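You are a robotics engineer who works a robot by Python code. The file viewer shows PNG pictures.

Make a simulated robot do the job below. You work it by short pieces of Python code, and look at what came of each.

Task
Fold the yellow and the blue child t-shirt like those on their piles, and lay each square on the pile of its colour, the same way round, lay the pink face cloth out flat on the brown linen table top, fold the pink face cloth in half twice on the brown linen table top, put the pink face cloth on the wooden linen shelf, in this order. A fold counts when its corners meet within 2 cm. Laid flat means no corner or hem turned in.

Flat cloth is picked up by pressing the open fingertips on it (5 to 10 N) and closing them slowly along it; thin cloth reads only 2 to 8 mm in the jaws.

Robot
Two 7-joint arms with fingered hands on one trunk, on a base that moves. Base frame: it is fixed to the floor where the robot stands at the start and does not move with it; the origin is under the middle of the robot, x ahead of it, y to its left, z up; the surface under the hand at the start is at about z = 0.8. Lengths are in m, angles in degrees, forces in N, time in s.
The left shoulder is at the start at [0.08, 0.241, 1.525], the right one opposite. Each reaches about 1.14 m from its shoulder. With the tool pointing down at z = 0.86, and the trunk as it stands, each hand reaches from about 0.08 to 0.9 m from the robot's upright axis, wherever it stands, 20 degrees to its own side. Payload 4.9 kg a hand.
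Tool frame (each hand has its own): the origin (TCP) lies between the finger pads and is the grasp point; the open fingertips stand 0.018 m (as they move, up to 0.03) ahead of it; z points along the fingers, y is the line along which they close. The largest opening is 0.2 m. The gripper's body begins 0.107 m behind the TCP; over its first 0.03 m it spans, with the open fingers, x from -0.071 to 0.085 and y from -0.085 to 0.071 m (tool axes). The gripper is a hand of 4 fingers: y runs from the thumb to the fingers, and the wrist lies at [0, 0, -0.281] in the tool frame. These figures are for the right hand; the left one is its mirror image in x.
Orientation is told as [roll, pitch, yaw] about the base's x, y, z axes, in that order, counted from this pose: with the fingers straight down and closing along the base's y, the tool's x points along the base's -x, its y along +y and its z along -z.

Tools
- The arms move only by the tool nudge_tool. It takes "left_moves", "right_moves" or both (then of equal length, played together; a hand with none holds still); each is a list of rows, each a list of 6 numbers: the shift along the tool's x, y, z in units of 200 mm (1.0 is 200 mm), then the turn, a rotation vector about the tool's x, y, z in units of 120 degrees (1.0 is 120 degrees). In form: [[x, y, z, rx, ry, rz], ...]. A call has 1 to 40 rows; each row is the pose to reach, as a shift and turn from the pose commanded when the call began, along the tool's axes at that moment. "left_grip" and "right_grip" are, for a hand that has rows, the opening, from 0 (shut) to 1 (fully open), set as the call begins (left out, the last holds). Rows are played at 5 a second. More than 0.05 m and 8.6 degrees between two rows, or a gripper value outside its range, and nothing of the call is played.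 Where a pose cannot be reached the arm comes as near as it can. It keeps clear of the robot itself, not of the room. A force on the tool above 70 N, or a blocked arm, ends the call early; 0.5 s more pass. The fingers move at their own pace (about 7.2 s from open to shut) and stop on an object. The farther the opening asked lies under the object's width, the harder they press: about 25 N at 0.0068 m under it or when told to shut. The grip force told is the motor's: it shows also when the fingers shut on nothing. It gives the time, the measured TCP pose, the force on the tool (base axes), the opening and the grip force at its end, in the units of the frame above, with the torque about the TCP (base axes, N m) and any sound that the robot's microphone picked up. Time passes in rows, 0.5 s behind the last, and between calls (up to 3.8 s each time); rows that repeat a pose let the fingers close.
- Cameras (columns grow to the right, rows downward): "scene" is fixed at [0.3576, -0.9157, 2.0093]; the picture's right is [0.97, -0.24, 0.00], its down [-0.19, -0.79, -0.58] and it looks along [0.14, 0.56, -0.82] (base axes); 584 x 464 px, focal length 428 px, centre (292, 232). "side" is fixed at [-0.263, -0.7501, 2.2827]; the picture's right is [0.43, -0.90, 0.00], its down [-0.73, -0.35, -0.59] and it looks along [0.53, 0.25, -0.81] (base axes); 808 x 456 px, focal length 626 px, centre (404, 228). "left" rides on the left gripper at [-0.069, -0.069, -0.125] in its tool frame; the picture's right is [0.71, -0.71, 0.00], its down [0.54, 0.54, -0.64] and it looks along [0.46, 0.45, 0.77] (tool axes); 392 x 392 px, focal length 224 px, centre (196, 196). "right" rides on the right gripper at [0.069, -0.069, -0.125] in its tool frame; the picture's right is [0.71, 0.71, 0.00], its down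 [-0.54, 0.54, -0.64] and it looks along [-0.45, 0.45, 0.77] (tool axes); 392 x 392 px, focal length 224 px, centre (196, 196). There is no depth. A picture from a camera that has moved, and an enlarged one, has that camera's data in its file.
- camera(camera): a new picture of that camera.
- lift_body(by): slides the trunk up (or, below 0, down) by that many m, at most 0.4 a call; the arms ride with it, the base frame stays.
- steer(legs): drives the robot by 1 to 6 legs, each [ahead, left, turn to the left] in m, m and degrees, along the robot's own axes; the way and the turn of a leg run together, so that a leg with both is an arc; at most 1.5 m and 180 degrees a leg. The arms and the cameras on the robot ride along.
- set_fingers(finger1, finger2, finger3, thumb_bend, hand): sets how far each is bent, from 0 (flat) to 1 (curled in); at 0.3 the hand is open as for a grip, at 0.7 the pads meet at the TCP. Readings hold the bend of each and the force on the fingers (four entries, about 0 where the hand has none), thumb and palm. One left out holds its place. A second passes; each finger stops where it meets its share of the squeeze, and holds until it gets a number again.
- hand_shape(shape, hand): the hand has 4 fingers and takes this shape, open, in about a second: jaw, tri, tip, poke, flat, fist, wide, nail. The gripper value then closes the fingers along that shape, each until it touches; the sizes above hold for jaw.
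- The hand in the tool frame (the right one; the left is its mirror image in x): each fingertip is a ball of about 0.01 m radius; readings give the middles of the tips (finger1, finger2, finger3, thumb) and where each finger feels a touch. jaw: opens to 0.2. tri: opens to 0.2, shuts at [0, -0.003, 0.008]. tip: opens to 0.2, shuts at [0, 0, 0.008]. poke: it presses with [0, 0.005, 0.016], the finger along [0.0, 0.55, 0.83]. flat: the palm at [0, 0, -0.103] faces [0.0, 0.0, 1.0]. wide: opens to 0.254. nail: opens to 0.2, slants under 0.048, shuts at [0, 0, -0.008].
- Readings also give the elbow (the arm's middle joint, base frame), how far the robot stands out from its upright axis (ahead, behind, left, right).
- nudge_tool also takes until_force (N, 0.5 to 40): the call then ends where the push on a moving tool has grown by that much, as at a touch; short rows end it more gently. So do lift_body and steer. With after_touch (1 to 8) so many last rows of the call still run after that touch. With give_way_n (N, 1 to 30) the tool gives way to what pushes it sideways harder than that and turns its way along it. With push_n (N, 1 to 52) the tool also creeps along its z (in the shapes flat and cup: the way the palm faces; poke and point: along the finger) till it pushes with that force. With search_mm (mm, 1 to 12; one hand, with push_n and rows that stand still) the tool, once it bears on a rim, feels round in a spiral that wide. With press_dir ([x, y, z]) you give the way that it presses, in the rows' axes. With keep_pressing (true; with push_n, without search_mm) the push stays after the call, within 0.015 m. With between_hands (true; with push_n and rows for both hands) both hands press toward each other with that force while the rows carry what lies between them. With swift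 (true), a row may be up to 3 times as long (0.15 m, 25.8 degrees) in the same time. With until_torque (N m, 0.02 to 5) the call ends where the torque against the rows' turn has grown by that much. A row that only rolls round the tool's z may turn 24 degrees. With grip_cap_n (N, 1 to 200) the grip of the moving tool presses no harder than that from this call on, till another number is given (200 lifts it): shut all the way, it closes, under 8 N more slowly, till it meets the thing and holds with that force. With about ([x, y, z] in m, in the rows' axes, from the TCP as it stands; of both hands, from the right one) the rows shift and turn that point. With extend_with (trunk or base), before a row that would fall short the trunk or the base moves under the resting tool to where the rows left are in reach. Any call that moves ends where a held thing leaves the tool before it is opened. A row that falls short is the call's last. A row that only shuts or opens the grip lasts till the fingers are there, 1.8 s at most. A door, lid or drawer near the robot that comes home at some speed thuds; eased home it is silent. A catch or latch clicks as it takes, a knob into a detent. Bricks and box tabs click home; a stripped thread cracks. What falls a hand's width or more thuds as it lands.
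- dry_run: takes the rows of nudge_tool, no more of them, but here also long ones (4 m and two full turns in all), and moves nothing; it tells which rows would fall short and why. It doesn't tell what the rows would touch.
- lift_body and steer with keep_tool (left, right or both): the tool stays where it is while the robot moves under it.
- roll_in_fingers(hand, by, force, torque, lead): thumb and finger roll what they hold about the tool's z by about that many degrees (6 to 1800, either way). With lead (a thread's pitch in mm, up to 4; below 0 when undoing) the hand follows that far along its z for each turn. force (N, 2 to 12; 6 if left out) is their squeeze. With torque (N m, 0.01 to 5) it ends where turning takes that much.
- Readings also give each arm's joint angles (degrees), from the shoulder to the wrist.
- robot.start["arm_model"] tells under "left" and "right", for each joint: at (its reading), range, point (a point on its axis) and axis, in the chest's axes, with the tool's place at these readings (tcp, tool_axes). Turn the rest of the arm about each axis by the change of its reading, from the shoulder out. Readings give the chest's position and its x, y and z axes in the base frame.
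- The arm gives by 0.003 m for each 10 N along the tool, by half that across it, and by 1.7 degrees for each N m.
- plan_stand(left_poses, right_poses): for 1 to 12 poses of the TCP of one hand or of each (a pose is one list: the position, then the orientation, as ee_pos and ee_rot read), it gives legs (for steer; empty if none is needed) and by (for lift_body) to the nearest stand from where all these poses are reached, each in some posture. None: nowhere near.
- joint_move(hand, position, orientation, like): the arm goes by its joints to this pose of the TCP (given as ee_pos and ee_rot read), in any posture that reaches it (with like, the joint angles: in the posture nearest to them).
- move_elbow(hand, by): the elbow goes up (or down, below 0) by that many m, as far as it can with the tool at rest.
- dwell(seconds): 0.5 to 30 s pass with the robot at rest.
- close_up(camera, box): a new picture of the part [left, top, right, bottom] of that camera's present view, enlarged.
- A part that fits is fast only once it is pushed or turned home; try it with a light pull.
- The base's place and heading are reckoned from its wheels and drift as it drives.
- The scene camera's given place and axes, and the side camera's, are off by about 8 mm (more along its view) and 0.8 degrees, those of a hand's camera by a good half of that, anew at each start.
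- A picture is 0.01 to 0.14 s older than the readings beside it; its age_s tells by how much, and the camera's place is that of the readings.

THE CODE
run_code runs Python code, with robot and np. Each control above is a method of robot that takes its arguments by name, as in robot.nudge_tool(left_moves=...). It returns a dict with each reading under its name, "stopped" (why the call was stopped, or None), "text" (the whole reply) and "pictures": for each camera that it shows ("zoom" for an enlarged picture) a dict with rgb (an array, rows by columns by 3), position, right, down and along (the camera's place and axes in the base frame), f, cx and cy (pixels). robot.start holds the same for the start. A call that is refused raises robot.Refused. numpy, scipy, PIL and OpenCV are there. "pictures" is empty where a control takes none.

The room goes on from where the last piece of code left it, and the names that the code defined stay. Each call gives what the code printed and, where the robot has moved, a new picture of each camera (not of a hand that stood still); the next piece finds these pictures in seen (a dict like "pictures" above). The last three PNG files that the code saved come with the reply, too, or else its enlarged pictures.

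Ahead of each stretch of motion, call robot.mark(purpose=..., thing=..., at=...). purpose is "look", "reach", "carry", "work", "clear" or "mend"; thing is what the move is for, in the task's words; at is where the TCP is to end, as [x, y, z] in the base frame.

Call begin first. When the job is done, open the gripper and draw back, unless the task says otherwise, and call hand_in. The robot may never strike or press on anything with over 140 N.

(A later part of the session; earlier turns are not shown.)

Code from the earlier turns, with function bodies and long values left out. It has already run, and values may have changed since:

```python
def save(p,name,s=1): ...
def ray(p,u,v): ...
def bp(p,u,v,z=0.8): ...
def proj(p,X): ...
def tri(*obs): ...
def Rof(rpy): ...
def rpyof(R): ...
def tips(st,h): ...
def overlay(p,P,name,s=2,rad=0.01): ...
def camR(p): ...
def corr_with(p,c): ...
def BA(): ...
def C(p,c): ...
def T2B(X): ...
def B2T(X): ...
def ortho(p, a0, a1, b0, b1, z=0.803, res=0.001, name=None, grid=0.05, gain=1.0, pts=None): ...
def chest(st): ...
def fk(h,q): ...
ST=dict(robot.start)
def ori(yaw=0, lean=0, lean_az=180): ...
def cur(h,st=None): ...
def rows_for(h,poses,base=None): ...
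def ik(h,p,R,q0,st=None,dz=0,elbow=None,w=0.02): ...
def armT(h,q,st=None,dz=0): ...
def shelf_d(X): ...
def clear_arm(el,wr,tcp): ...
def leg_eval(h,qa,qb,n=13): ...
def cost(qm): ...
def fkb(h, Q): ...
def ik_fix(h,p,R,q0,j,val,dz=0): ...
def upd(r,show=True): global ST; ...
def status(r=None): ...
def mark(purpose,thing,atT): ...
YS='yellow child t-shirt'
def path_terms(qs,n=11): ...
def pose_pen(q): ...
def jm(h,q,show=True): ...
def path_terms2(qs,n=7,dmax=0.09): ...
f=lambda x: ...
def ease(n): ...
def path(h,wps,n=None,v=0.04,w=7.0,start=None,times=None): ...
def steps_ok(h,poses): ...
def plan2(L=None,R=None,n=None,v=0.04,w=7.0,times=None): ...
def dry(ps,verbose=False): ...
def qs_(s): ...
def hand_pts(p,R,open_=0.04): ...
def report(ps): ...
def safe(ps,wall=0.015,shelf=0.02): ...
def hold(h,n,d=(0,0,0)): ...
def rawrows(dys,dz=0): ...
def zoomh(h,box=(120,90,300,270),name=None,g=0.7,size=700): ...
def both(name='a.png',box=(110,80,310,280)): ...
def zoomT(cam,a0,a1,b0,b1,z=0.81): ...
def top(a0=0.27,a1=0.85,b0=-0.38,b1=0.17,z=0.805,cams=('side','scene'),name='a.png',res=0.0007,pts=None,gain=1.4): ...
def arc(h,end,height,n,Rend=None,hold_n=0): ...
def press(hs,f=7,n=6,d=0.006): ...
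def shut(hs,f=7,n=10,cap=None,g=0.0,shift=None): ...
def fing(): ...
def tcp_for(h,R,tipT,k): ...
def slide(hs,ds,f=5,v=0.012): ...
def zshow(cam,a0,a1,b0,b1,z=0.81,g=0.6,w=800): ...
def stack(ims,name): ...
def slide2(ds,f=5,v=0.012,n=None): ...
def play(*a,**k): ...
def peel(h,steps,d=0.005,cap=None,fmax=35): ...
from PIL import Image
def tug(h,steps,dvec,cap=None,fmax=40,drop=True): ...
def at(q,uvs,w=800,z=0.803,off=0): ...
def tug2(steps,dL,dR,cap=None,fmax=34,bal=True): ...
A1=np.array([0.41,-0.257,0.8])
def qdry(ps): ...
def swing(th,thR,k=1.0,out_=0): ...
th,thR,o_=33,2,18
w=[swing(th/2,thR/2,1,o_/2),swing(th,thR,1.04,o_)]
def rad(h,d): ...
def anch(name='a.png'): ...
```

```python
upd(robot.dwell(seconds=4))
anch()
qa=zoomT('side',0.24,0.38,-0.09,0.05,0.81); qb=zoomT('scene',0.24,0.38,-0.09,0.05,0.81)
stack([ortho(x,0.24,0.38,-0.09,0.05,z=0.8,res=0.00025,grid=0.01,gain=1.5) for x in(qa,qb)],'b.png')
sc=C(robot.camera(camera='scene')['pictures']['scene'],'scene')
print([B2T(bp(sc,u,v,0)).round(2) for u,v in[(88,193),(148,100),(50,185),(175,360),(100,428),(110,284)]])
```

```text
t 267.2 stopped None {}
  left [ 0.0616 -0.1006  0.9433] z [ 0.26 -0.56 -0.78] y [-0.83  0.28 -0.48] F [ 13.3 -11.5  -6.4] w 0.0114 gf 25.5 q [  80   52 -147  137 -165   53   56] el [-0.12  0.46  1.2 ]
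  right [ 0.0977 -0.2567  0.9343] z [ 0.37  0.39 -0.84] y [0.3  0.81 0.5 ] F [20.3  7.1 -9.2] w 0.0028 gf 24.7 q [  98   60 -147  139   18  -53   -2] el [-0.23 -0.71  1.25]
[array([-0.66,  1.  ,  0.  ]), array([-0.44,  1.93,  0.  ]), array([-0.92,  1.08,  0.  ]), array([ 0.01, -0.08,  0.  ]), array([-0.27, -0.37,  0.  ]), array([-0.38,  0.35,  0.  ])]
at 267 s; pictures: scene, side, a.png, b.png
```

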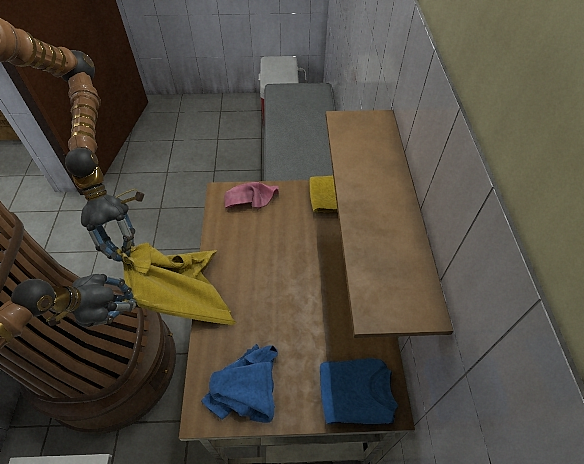

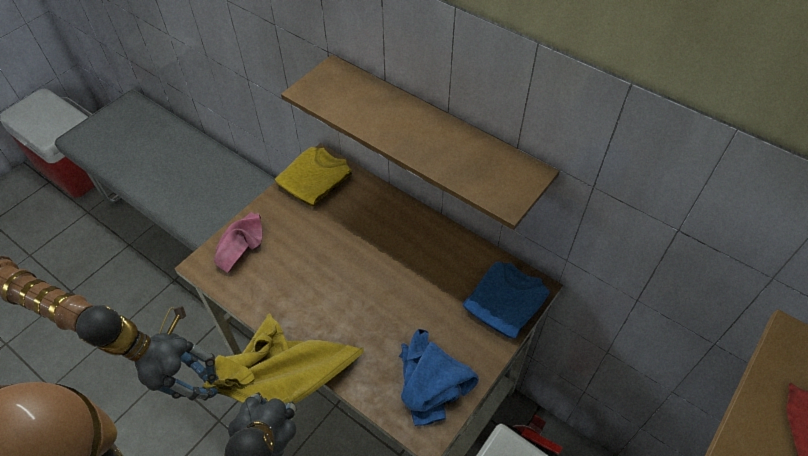

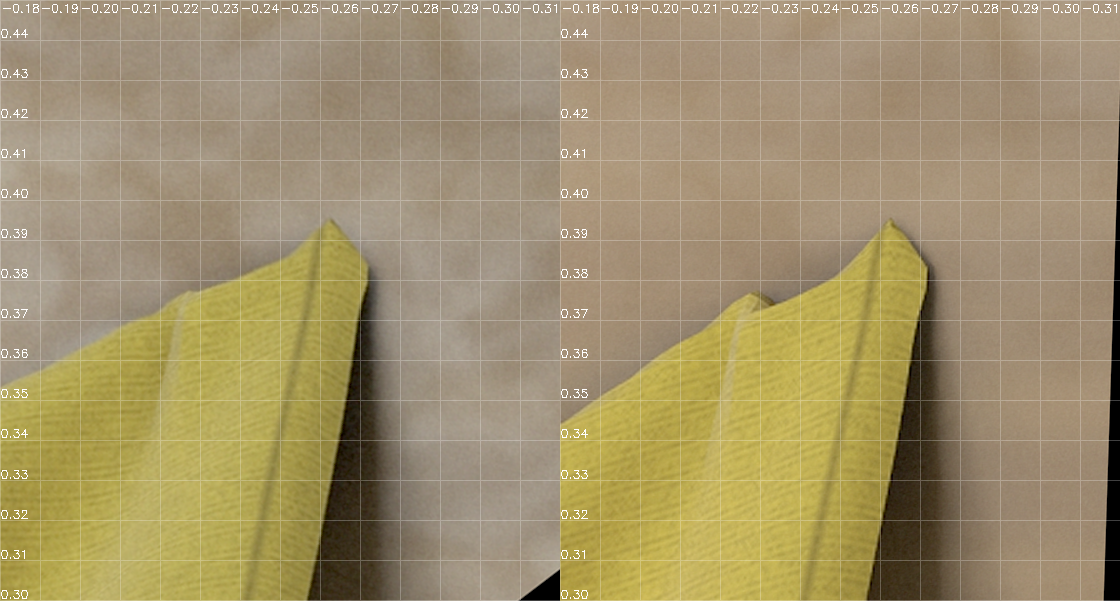

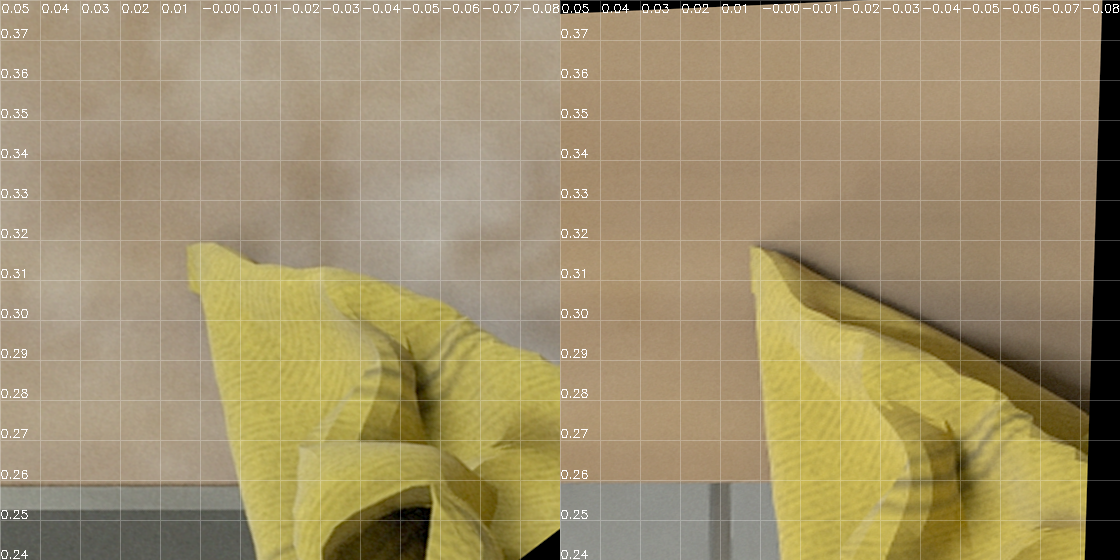

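```python
def apex_im():
    qc=zoomT('scene',0.33,0.43,-0.30,-0.20,0.81)
    return ortho(qc,0.33,0.43,-0.30,-0.20,z=0.8,res=0.0002,grid=0.01,gain=1.5)
ims=[apex_im()]
for i in range(2):
    r=upd(robot.steer(legs=[[-0.013,0,0]])); ims.append(apex_im())
    if r['stopped']: break
print(ST['robot x, y, heading'])
stack(ims,'a.png')
```

```text
t 268.5 stopped None {}
  left [ 0.0478 -0.1     0.9435] z [ 0.26 -0.56 -0.78] y [-0.83  0.28 -0.48] F [ 10.9 -12.4  -7.4] w 0.0114 gf 24.9 q [  80   52 -147  137 -165   53   56] el [-0.13  0.46  1.2 ]
  right [ 0.0838 -0.2563  0.9348] z [ 0.37  0.39 -0.84] y [0.3  0.81 0.5 ] F [ 19.4   8.5 -10.1] w 0.0028 gf 24.8 q [  98   60 -147  139   18  -53   -2] el [-0.24 -0.71  1.25]
t 269.8 stopped None {}
  left [ 0.0395 -0.1021  0.9415] z [ 0.27 -0.57 -0.78] y [-0.83  0.28 -0.49] F [12.5 -8.1 -5.7] w 0.0115 gf 25.0 q [  80   51 -147  136 -166   52   56] el [-0.15  0.46  1.2 ]
  right [ 0.0776 -0.2549  0.9321] z [ 0.39  0.39 -0.84] y [0.3  0.81 0.51] F [19.   5.8 -9. ] w 0.0028 gf 25.2 q [  98   59 -147  138   17  -53   -2] el [-0.25 -0.71  1.24]
[-0.3191, -0.0349, -12.3]
at 270 s; pictures: scene, right, left, side, a.png
```

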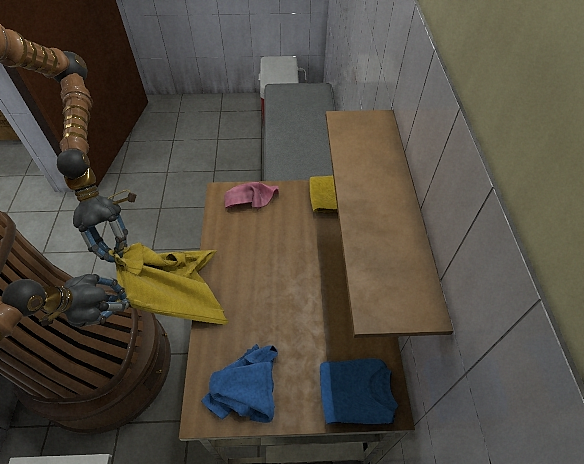

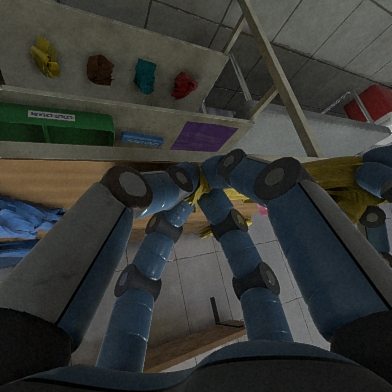

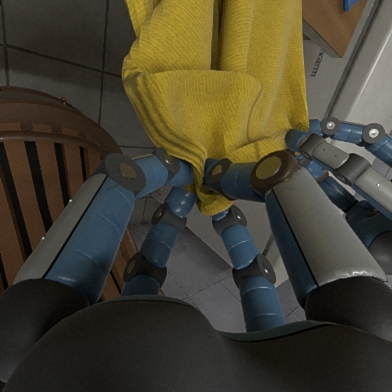

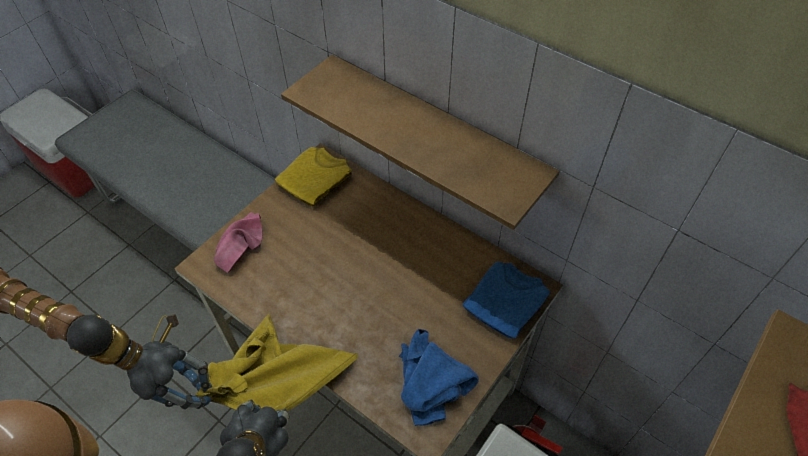

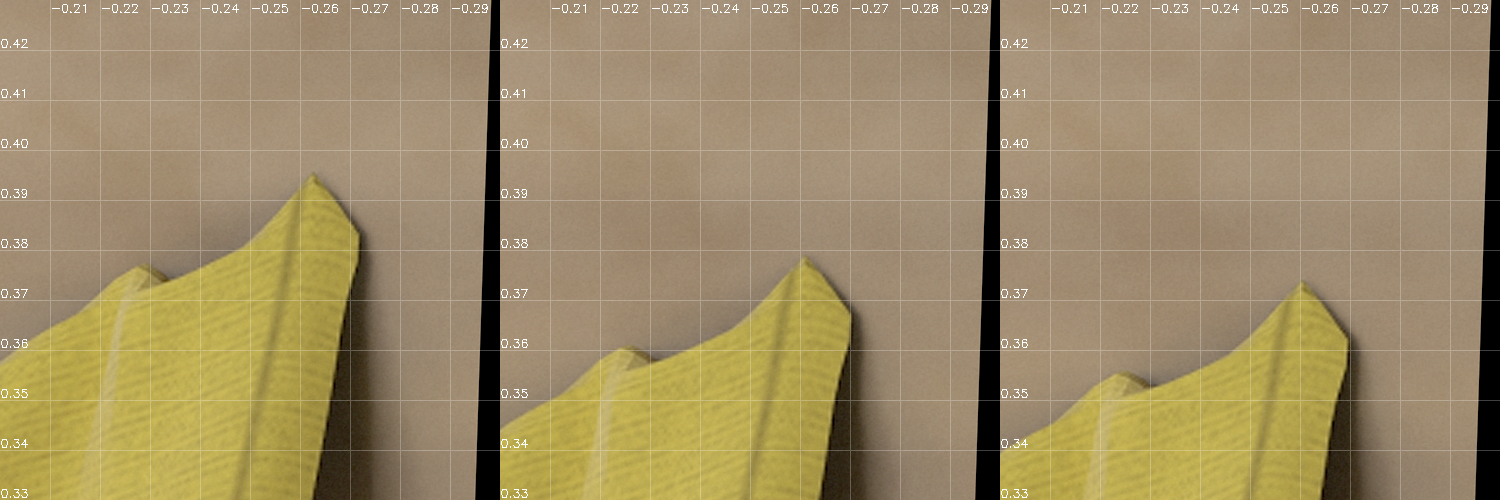

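```python
mark('mend',YS,(0.09,-0.12,0.93))
r=upd(robot.steer(legs=[[0.055,0.296,-25]],until_force=18))
def base(): 
    x,y,h=ST['robot x, y, heading']; p=B2T([x,y,0]); return round(p[0],3),round(p[1],3),round(h+11.9,1)
print(base())
qs=top(0.1,0.45,-0.35,0.1,z=0.8,res=0.0006)
```

```text
t 276.3 stopped None {}
  left [0.1275 0.023  0.9395] z [ 0.01 -0.63 -0.78] y [-0.63  0.6  -0.49] F [  5.8 -11.7  -6.4] w 0.0115 gf 25.2 q [  80   51 -147  136 -166   52   56] el [0.2  0.61 1.2 ]
  right [ 0.0998 -0.1299  0.9295] z [ 0.52  0.17 -0.83] y [0.61 0.6  0.51] F [17.  -2.9 -9.4] w 0.0028 gf 24.4 q [  98   58 -147  138   16  -53   -2] el [-0.4  -0.39  1.24]
(np.float64(-0.183), np.float64(0.175), -25.7)
at 276 s; pictures: scene, right, left, side, a.png
```

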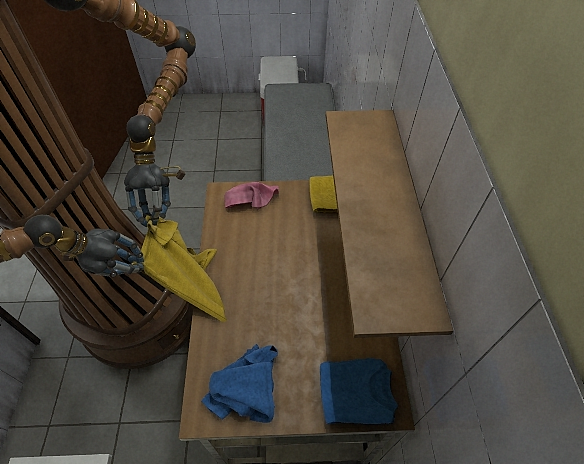

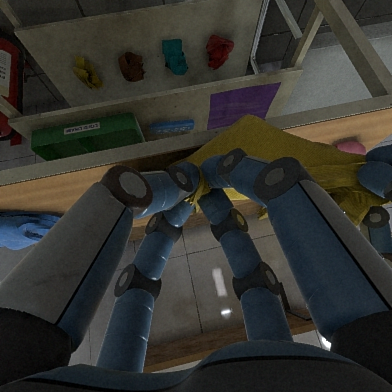

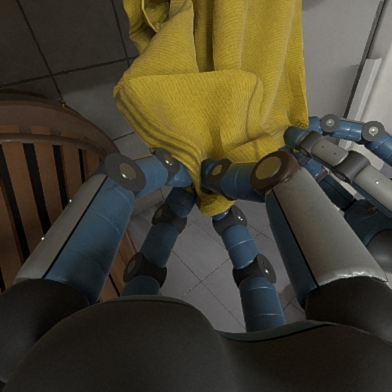

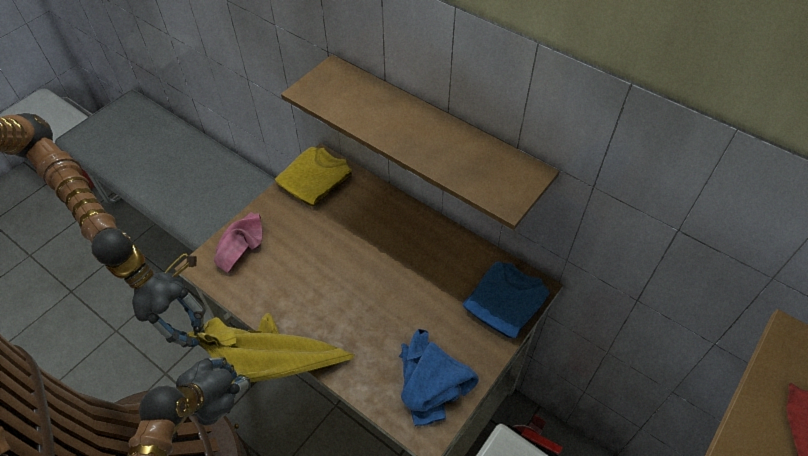

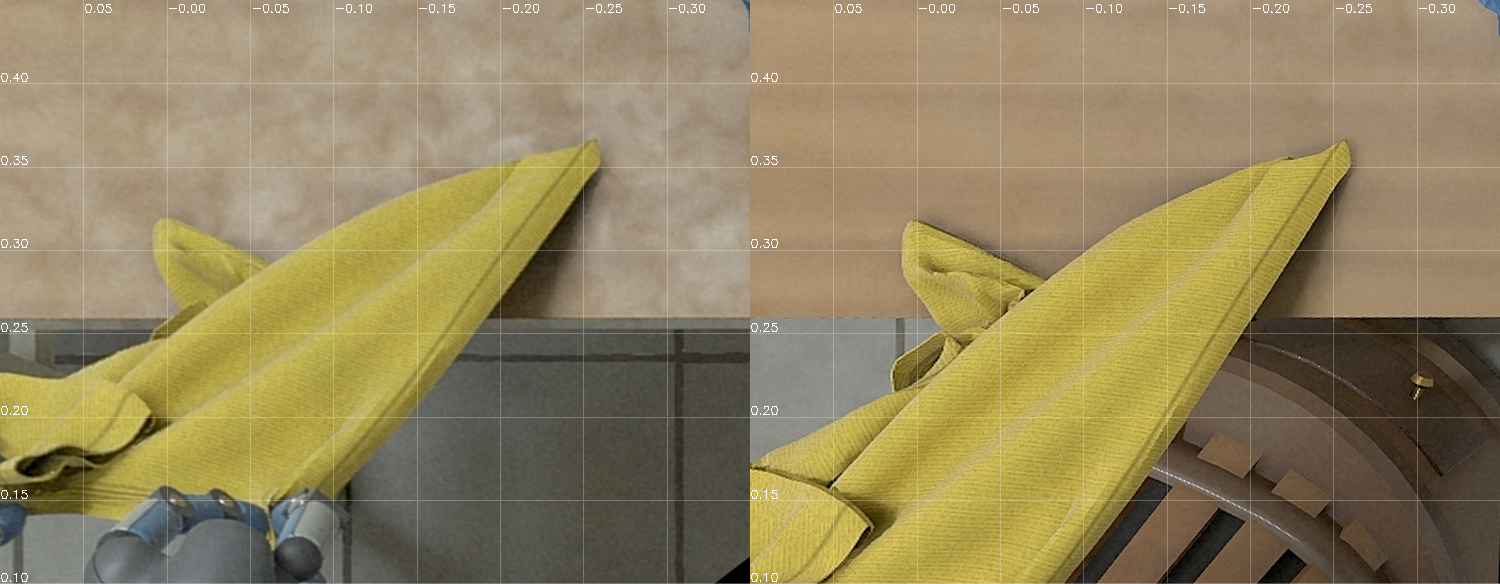

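```python
mark('mend',YS,(0.02,-0.02,0.93))
r=upd(robot.steer(legs=[[-0.12,0.136,-10]],until_force=18))
print(base())
qs=top(0.1,0.45,-0.35,0.1,z=0.8,res=0.0006)
```

```text
t 279.9 stopped stopped in leg 1: the robot was blocked (the scanner: something stands in an arm's way); the commanded pose is now the measured one {}
  left [0.1214 0.0347 0.9339] z [-0.   -0.63 -0.77] y [-0.61  0.61 -0.5 ] F [ 5.1 -7.5 -4.3] w 0.0115 gf 25.1 q [  80   49 -146  134 -166   52   55] el [0.2  0.62 1.19]
  right [ 0.0978 -0.1147  0.9229] z [ 0.55  0.14 -0.82] y [0.63 0.58 0.52] F [12.3 -2.1 -6. ] w 0.0028 gf 25.1 q [  98   57 -146  136   15  -52   -2] el [-0.42 -0.35  1.23]
(np.float64(-0.189), np.float64(0.203), -27.3)
at 280 s; pictures: scene, right, left, side, a.png
```

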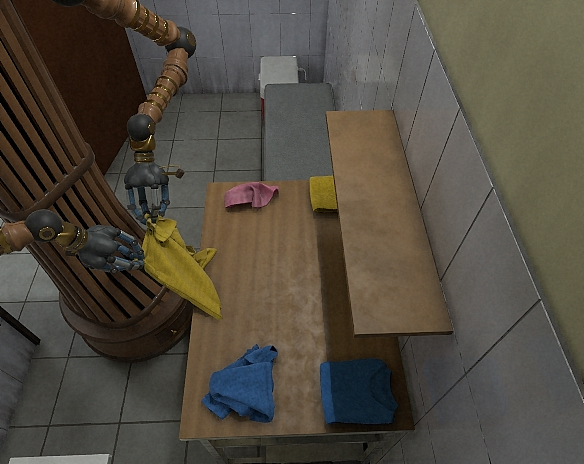

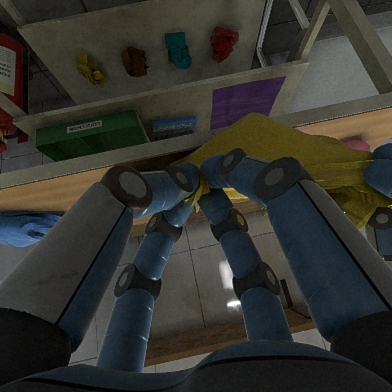

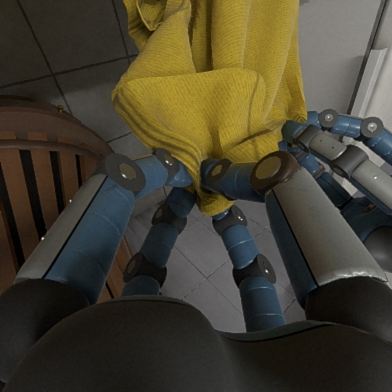

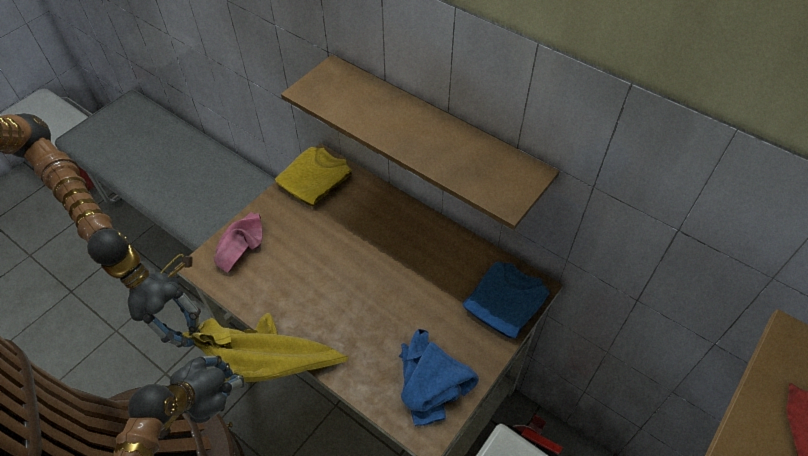

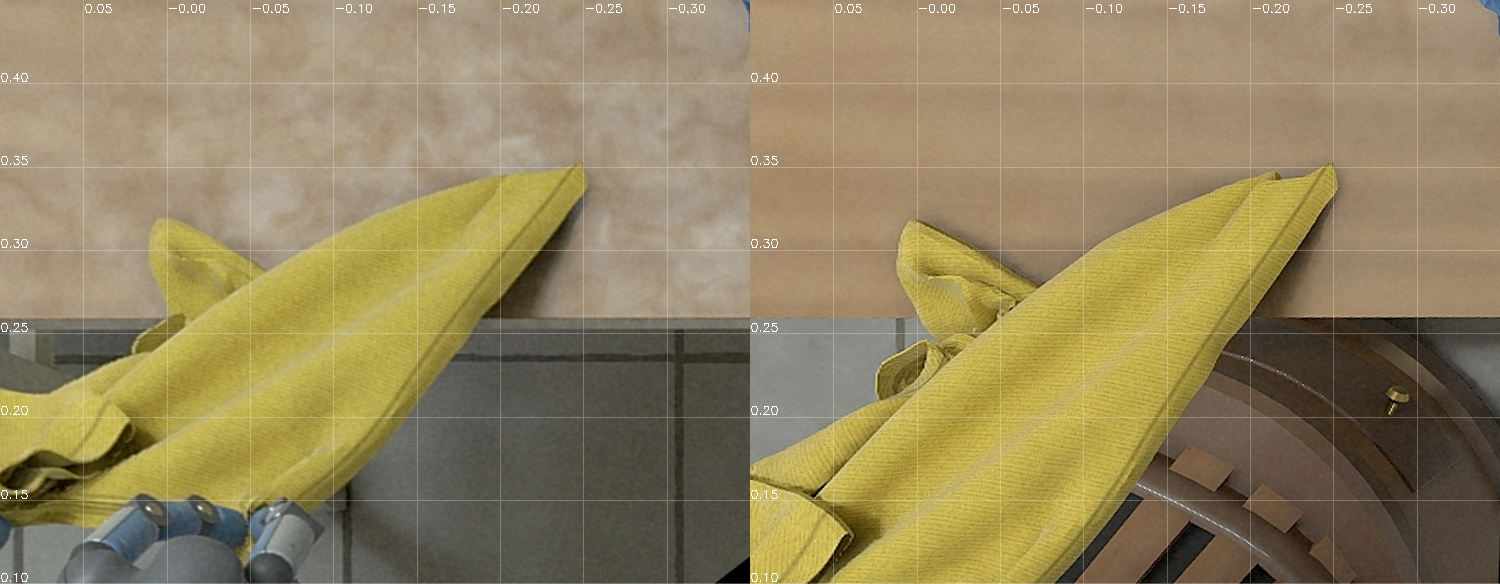

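```python
q=C(robot.close_up(camera='scene',box=[0,230,160,464])['pictures']['zoom'],'scene')
im=np.clip(255*(q['rgb']/255.)**0.55,0,255).astype(np.uint8); im=np.array(Image.fromarray(im).resize((560,819),Image.LANCZOS))
sc=C(robot.camera(camera='scene')['pictures']['scene'],'scene')
for uv in [(40,343),(0,305),(0,410),(20,380),(45,330)]:
    print(uv,[B2T(bp(sc,*uv,z)).round(2).tolist() for z in(0,0.4,0.8,1.2)])
l=robot.camera(camera='left')['pictures']['left']; r_=robot.camera(camera='right')['pictures']['right']
f_=lambda p:np.array(Image.fromarray(np.clip(255*(p['rgb']/255.)**0.55,0,255).astype(np.uint8)).resize((700,700),Image.LANCZOS))
stack([im,f_(l)],'a.png')
s0=robot.start['pictures']
Image.fromarray(np.hstack([f_(s0['left']),f_(s0['right'])])).save('b.png')
print(ST['stands out'])
```

```text
(40, 343) [[-0.65, 0.03, 0.0], [-0.41, -0.14, 0.4], [-0.18, -0.31, 0.8], [0.06, -0.48, 1.2]]
(0, 305) [[-0.92, 0.24, 0.0], [-0.63, 0.03, 0.4], [-0.34, -0.18, 0.8], [-0.05, -0.39, 1.2]]
(0, 410) [[-0.73, -0.28, 0.0], [-0.48, -0.39, 0.4], [-0.22, -0.49, 0.8], [0.03, -0.6, 1.2]]
(20, 380) [[-0.69, -0.15, 0.0], [-0.44, -0.28, 0.4], [-0.2, -0.42, 0.8], [0.05, -0.55, 1.2]]
(45, 330) [[-0.65, 0.1, 0.0], [-0.41, -0.09, 0.4], [-0.17, -0.27, 0.8], [0.06, -0.45, 1.2]]
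[0.45, 0.3, 0.63, 0.68]
at 280 s; pictures: a.png, b.png
```

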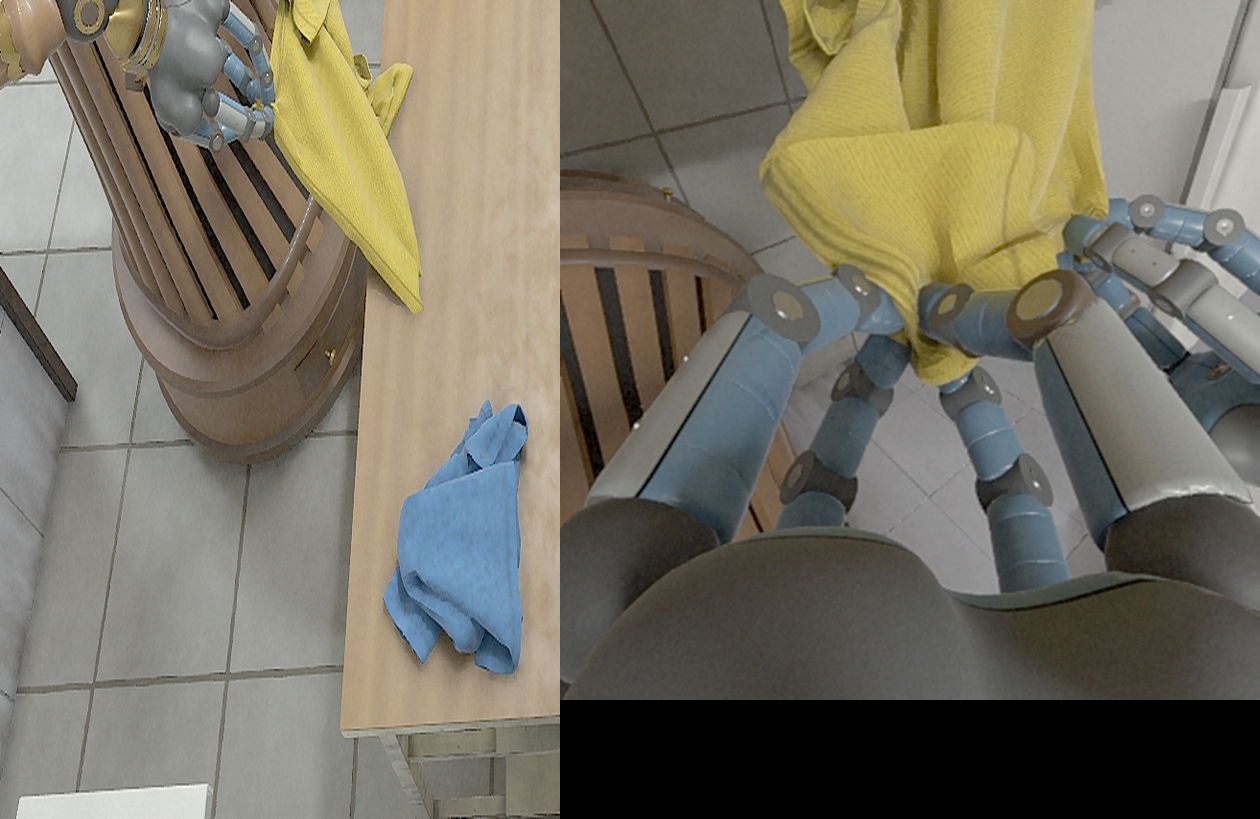

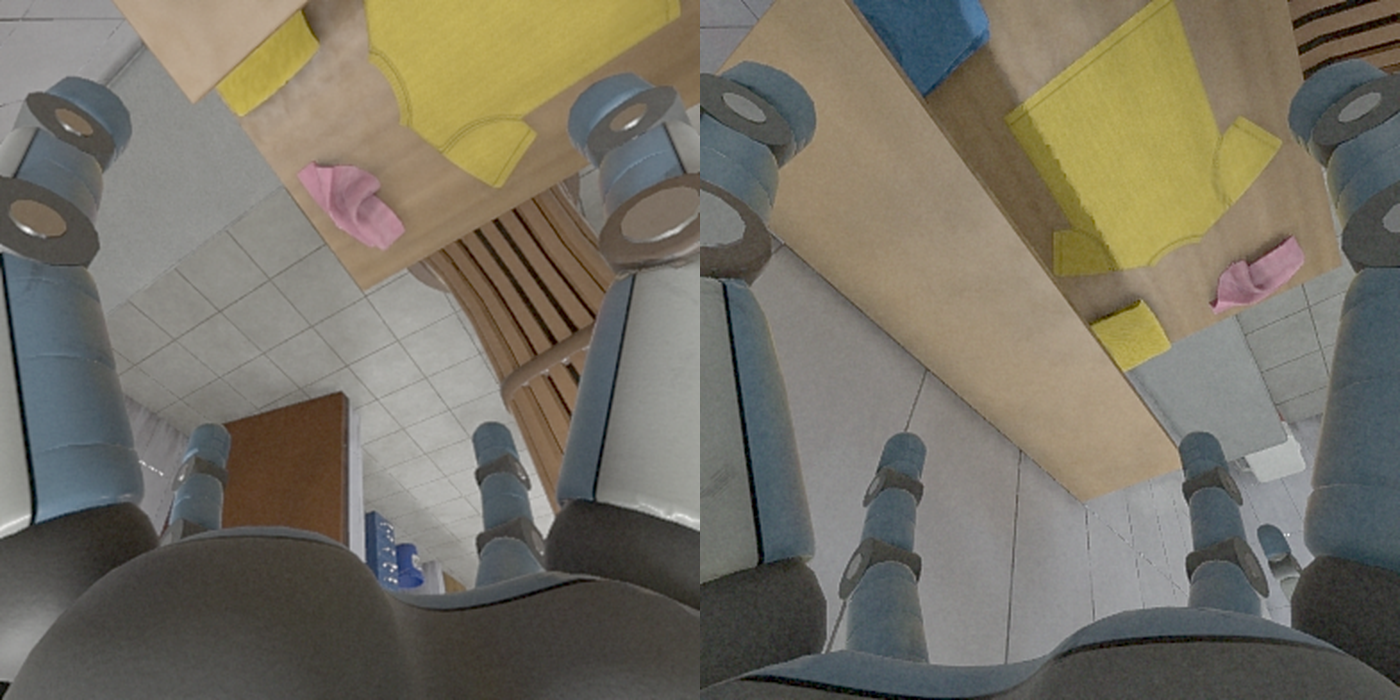

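```python
def legT(d,turn=0):
    h=np.radians(base()[2]); return [float(d[0]*np.cos(h)+d[1]*np.sin(h)),float(-d[0]*np.sin(h)+d[1]*np.cos(h)),turn]
mark('mend',YS,(0.10,0.09,0.92))
r=upd(robot.steer(legs=[legT((0.0,0.21))],until_force=25))
print(base())
qs=top(0.1,0.45,-0.30,0.15,z=0.8,res=0.0006)
```

```text
t 285.6 stopped None {}
  left [0.1211 0.24   0.9319] z [-0.   -0.64 -0.77] y [-0.61  0.61 -0.5 ] F [  9.4 -22.  -10.8] w 0.0115 gf 24.9 q [  80   49 -146  134 -166   52   55] el [0.2  0.83 1.19]
  right [0.0933 0.0927 0.9231] z [ 0.55  0.14 -0.83] y [0.63 0.58 0.51] F [ 7.3 -6.3 -4.8] w 0.0028 gf 25.1 q [  98   57 -146  136   15  -52   -2] el [-0.42 -0.14  1.23]
(np.float64(-0.192), np.float64(0.414), -27.8)
at 286 s; pictures: scene, right, left, side, a.png
```

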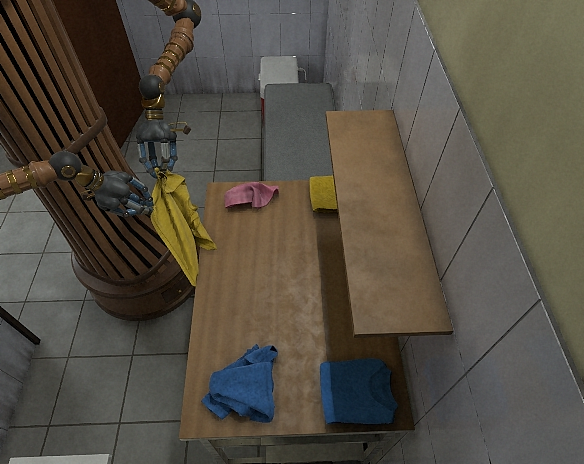

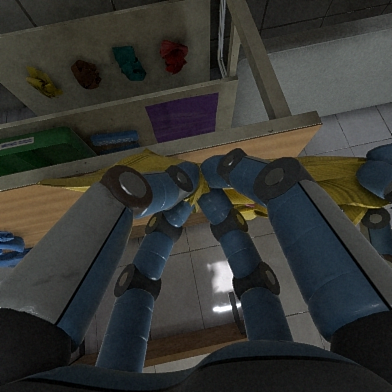

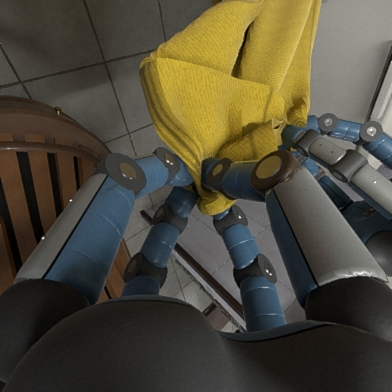

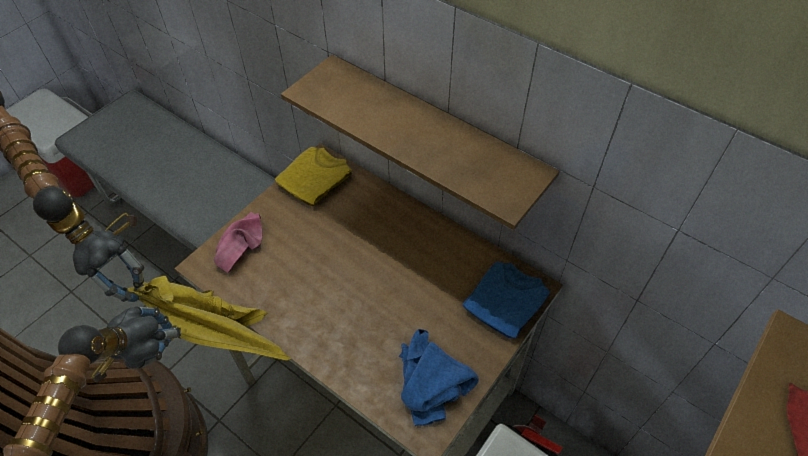

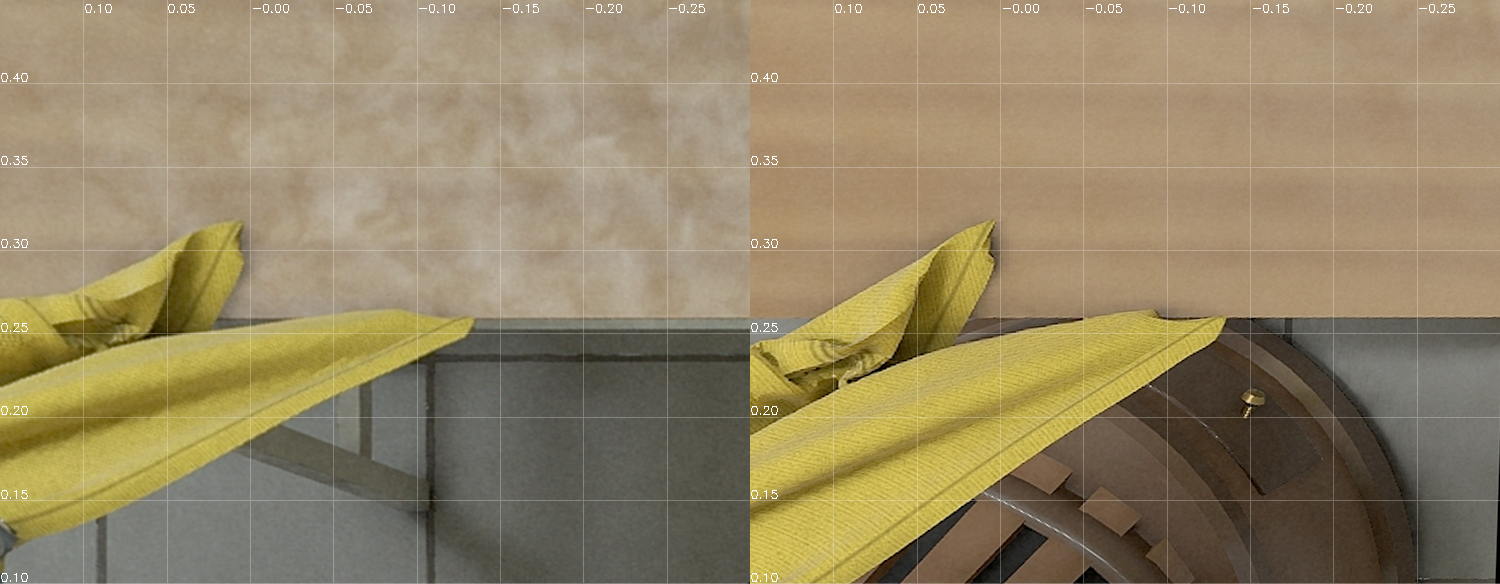

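```python
mark('mend',YS,(0.075,0.16,0.92))
r=upd(robot.steer(legs=[legT((-0.02,0.07))],until_force=25))
print(base())
qs=top(0.1,0.45,-0.20,0.25,z=0.8,res=0.0006)
```

```text
t 288.5 stopped None {}
  left [0.1039 0.3085 0.9297] z [-0.   -0.64 -0.77] y [-0.61  0.61 -0.51] F [  7.5 -11.1  -5.4] w 0.0116 gf 24.7 q [  80   48 -146  133 -166   51   54] el [0.18 0.9  1.18]
  right [0.0728 0.1651 0.9233] z [ 0.55  0.14 -0.83] y [0.63 0.58 0.51] F [-1.5  0.3 -0.4] w 0.0028 gf 25.3 q [  98   57 -146  136   16  -52   -2] el [-0.44 -0.07  1.23]
(np.float64(-0.211), np.float64(0.488), -27.9)
at 289 s; pictures: scene, right, left, side, a.png
```

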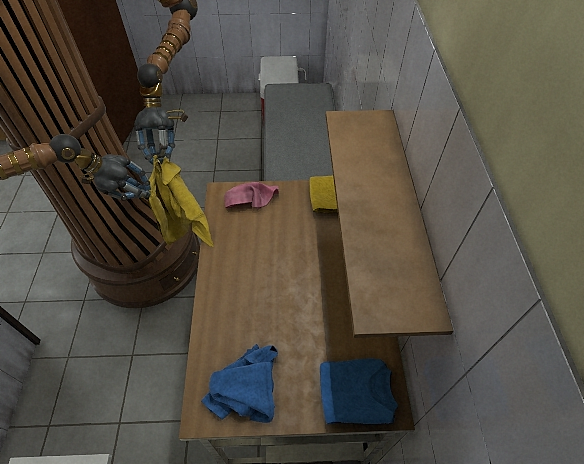

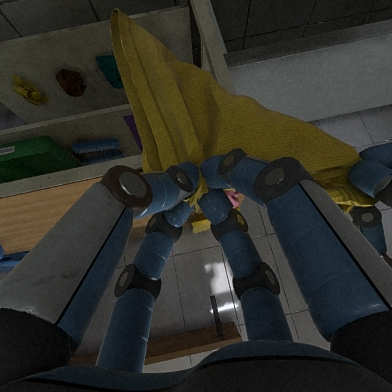

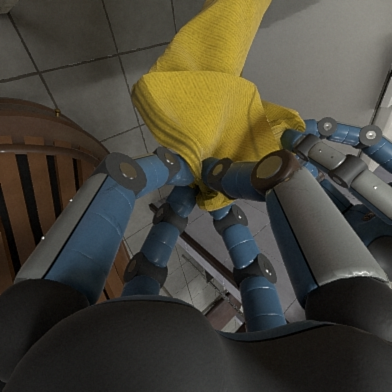

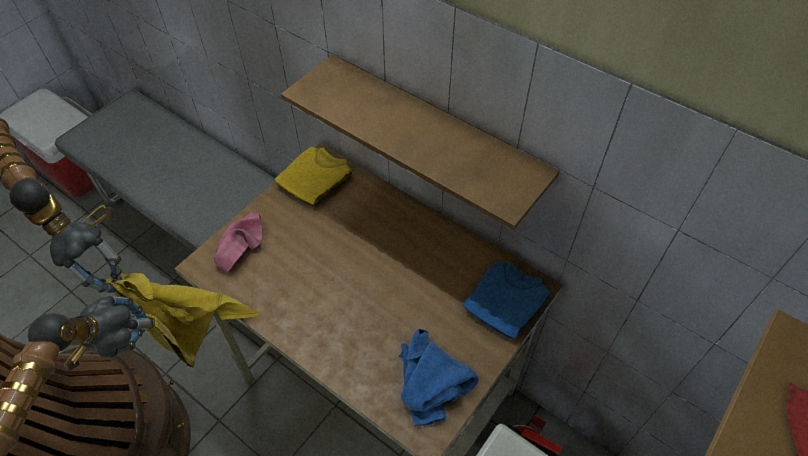

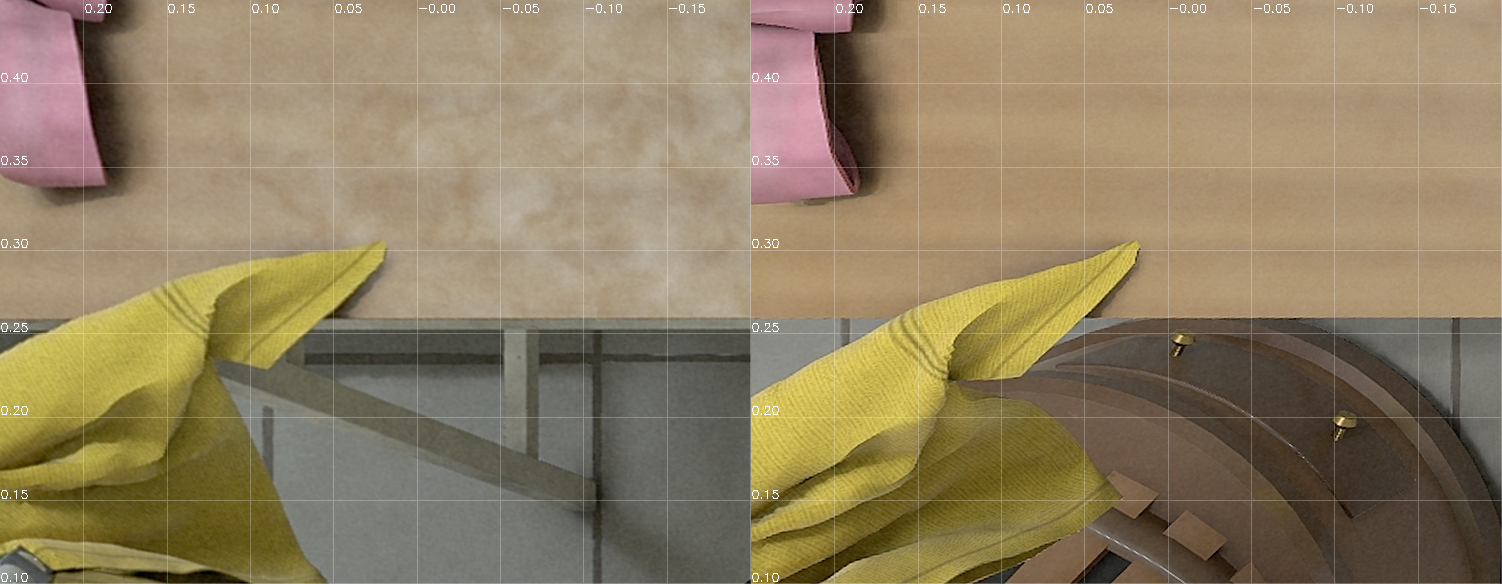

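```python
mark('mend',YS,(0.085,0.44,0.93))
r=upd(robot.steer(legs=[legT((-0.02,0.125))],until_force=20))
print(base())
qs=top(0.1,0.45,-0.10,0.35,z=0.8,res=0.0006)
```

```text
t 292.6 stopped None {}
  left [0.0861 0.4264 0.9274] z [-0.   -0.65 -0.76] y [-0.6   0.61 -0.51] F [  9.6 -17.7  -8. ] w 0.0114 gf 24.9 q [  80   48 -145  132 -166   51   54] el [0.16 1.02 1.18]
  right [0.0517 0.2878 0.9235] z [ 0.55  0.14 -0.83] y [0.63 0.58 0.51] F [-1.6 -0.3 -1.9] w 0.0028 gf 24.8 q [  98   57 -146  136   16  -52   -2] el [-0.46  0.06  1.23]
(np.float64(-0.233), np.float64(0.613), -28.0)
at 293 s; pictures: scene, right, left, side, a.png
```

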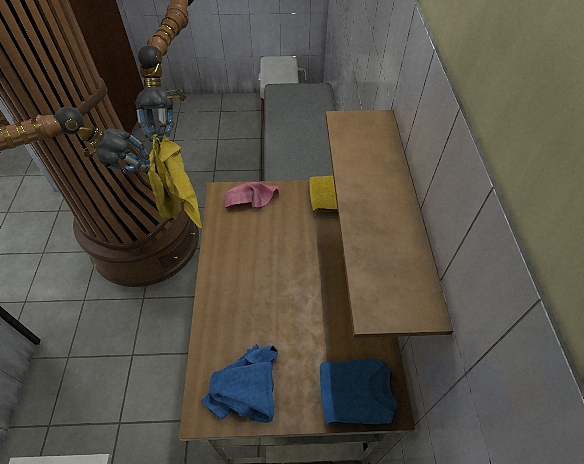

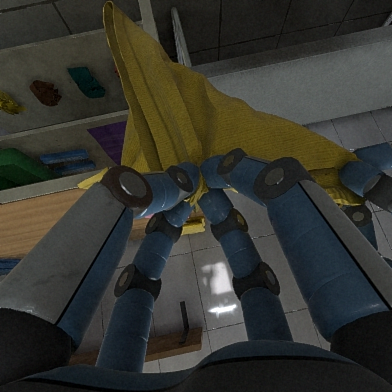

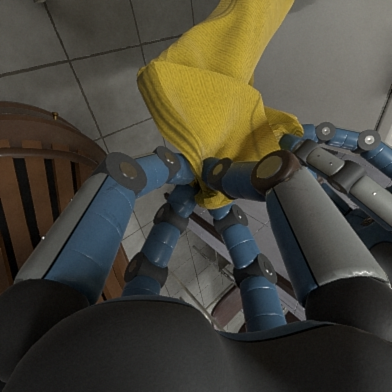

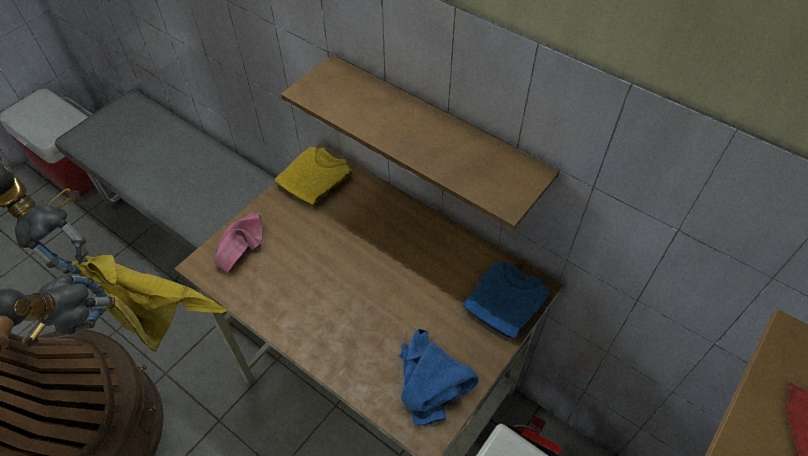

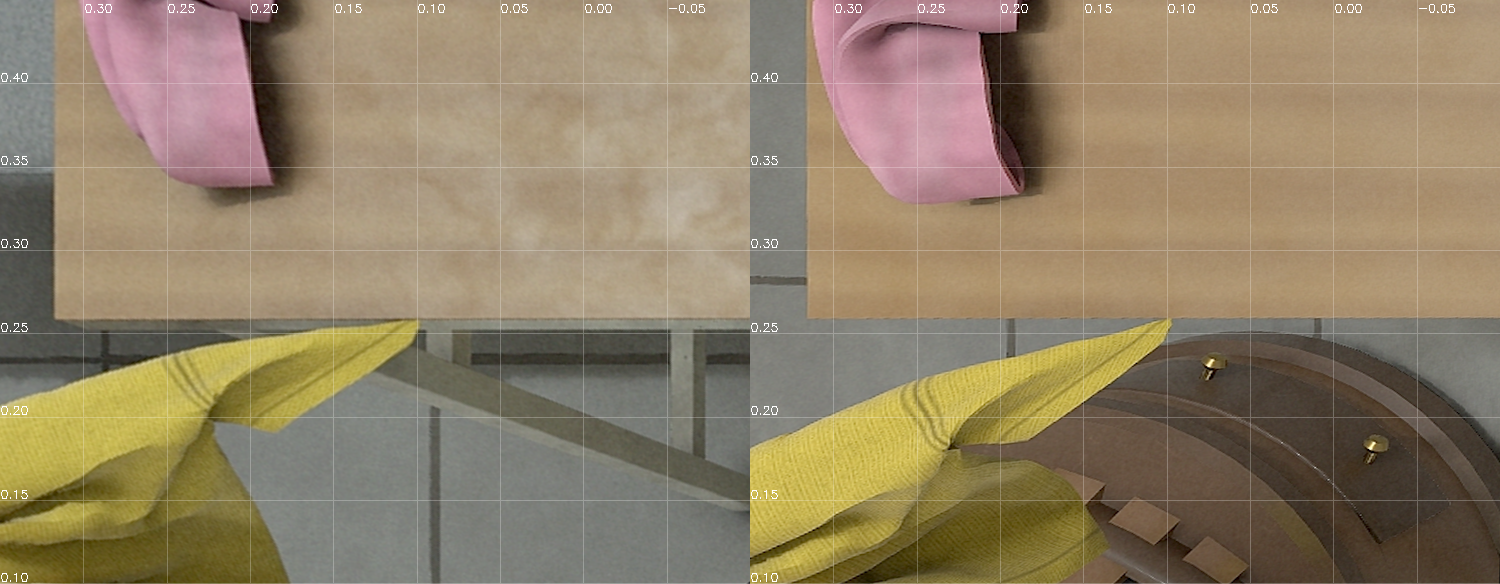

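```python
r=upd(robot.steer(legs=[legT((-0.012,0.03))],until_force=20))
print(base())
im,q=zshow('side',-0.05,0.35,0.0,0.55,z=0.8)
im2,q2=zshow('scene',-0.05,0.35,0.0,0.55,z=0.8,w=600)
stack([im,im2],'a.png')
```

```text
t 298.6 stopped None {}
  left [0.0731 0.4571 0.9274] z [-0.01 -0.64 -0.76] y [-0.6   0.61 -0.51] F [-0.8  1.7 -1.9] w 0.0115 gf 25.0 q [  80   48 -145  132 -165   51   54] el [0.15 1.05 1.18]
  right [0.0388 0.3186 0.9235] z [ 0.55  0.13 -0.83] y [0.63 0.58 0.51] F [-1.2 -0.1 -1.2] w 0.0028 gf 25.4 q [  97   57 -146  136   16  -52   -2] el [-0.47  0.09  1.23]
(np.float64(-0.246), np.float64(0.641), -28.0)
at 299 s; pictures: scene, right, left, side, a.png
```

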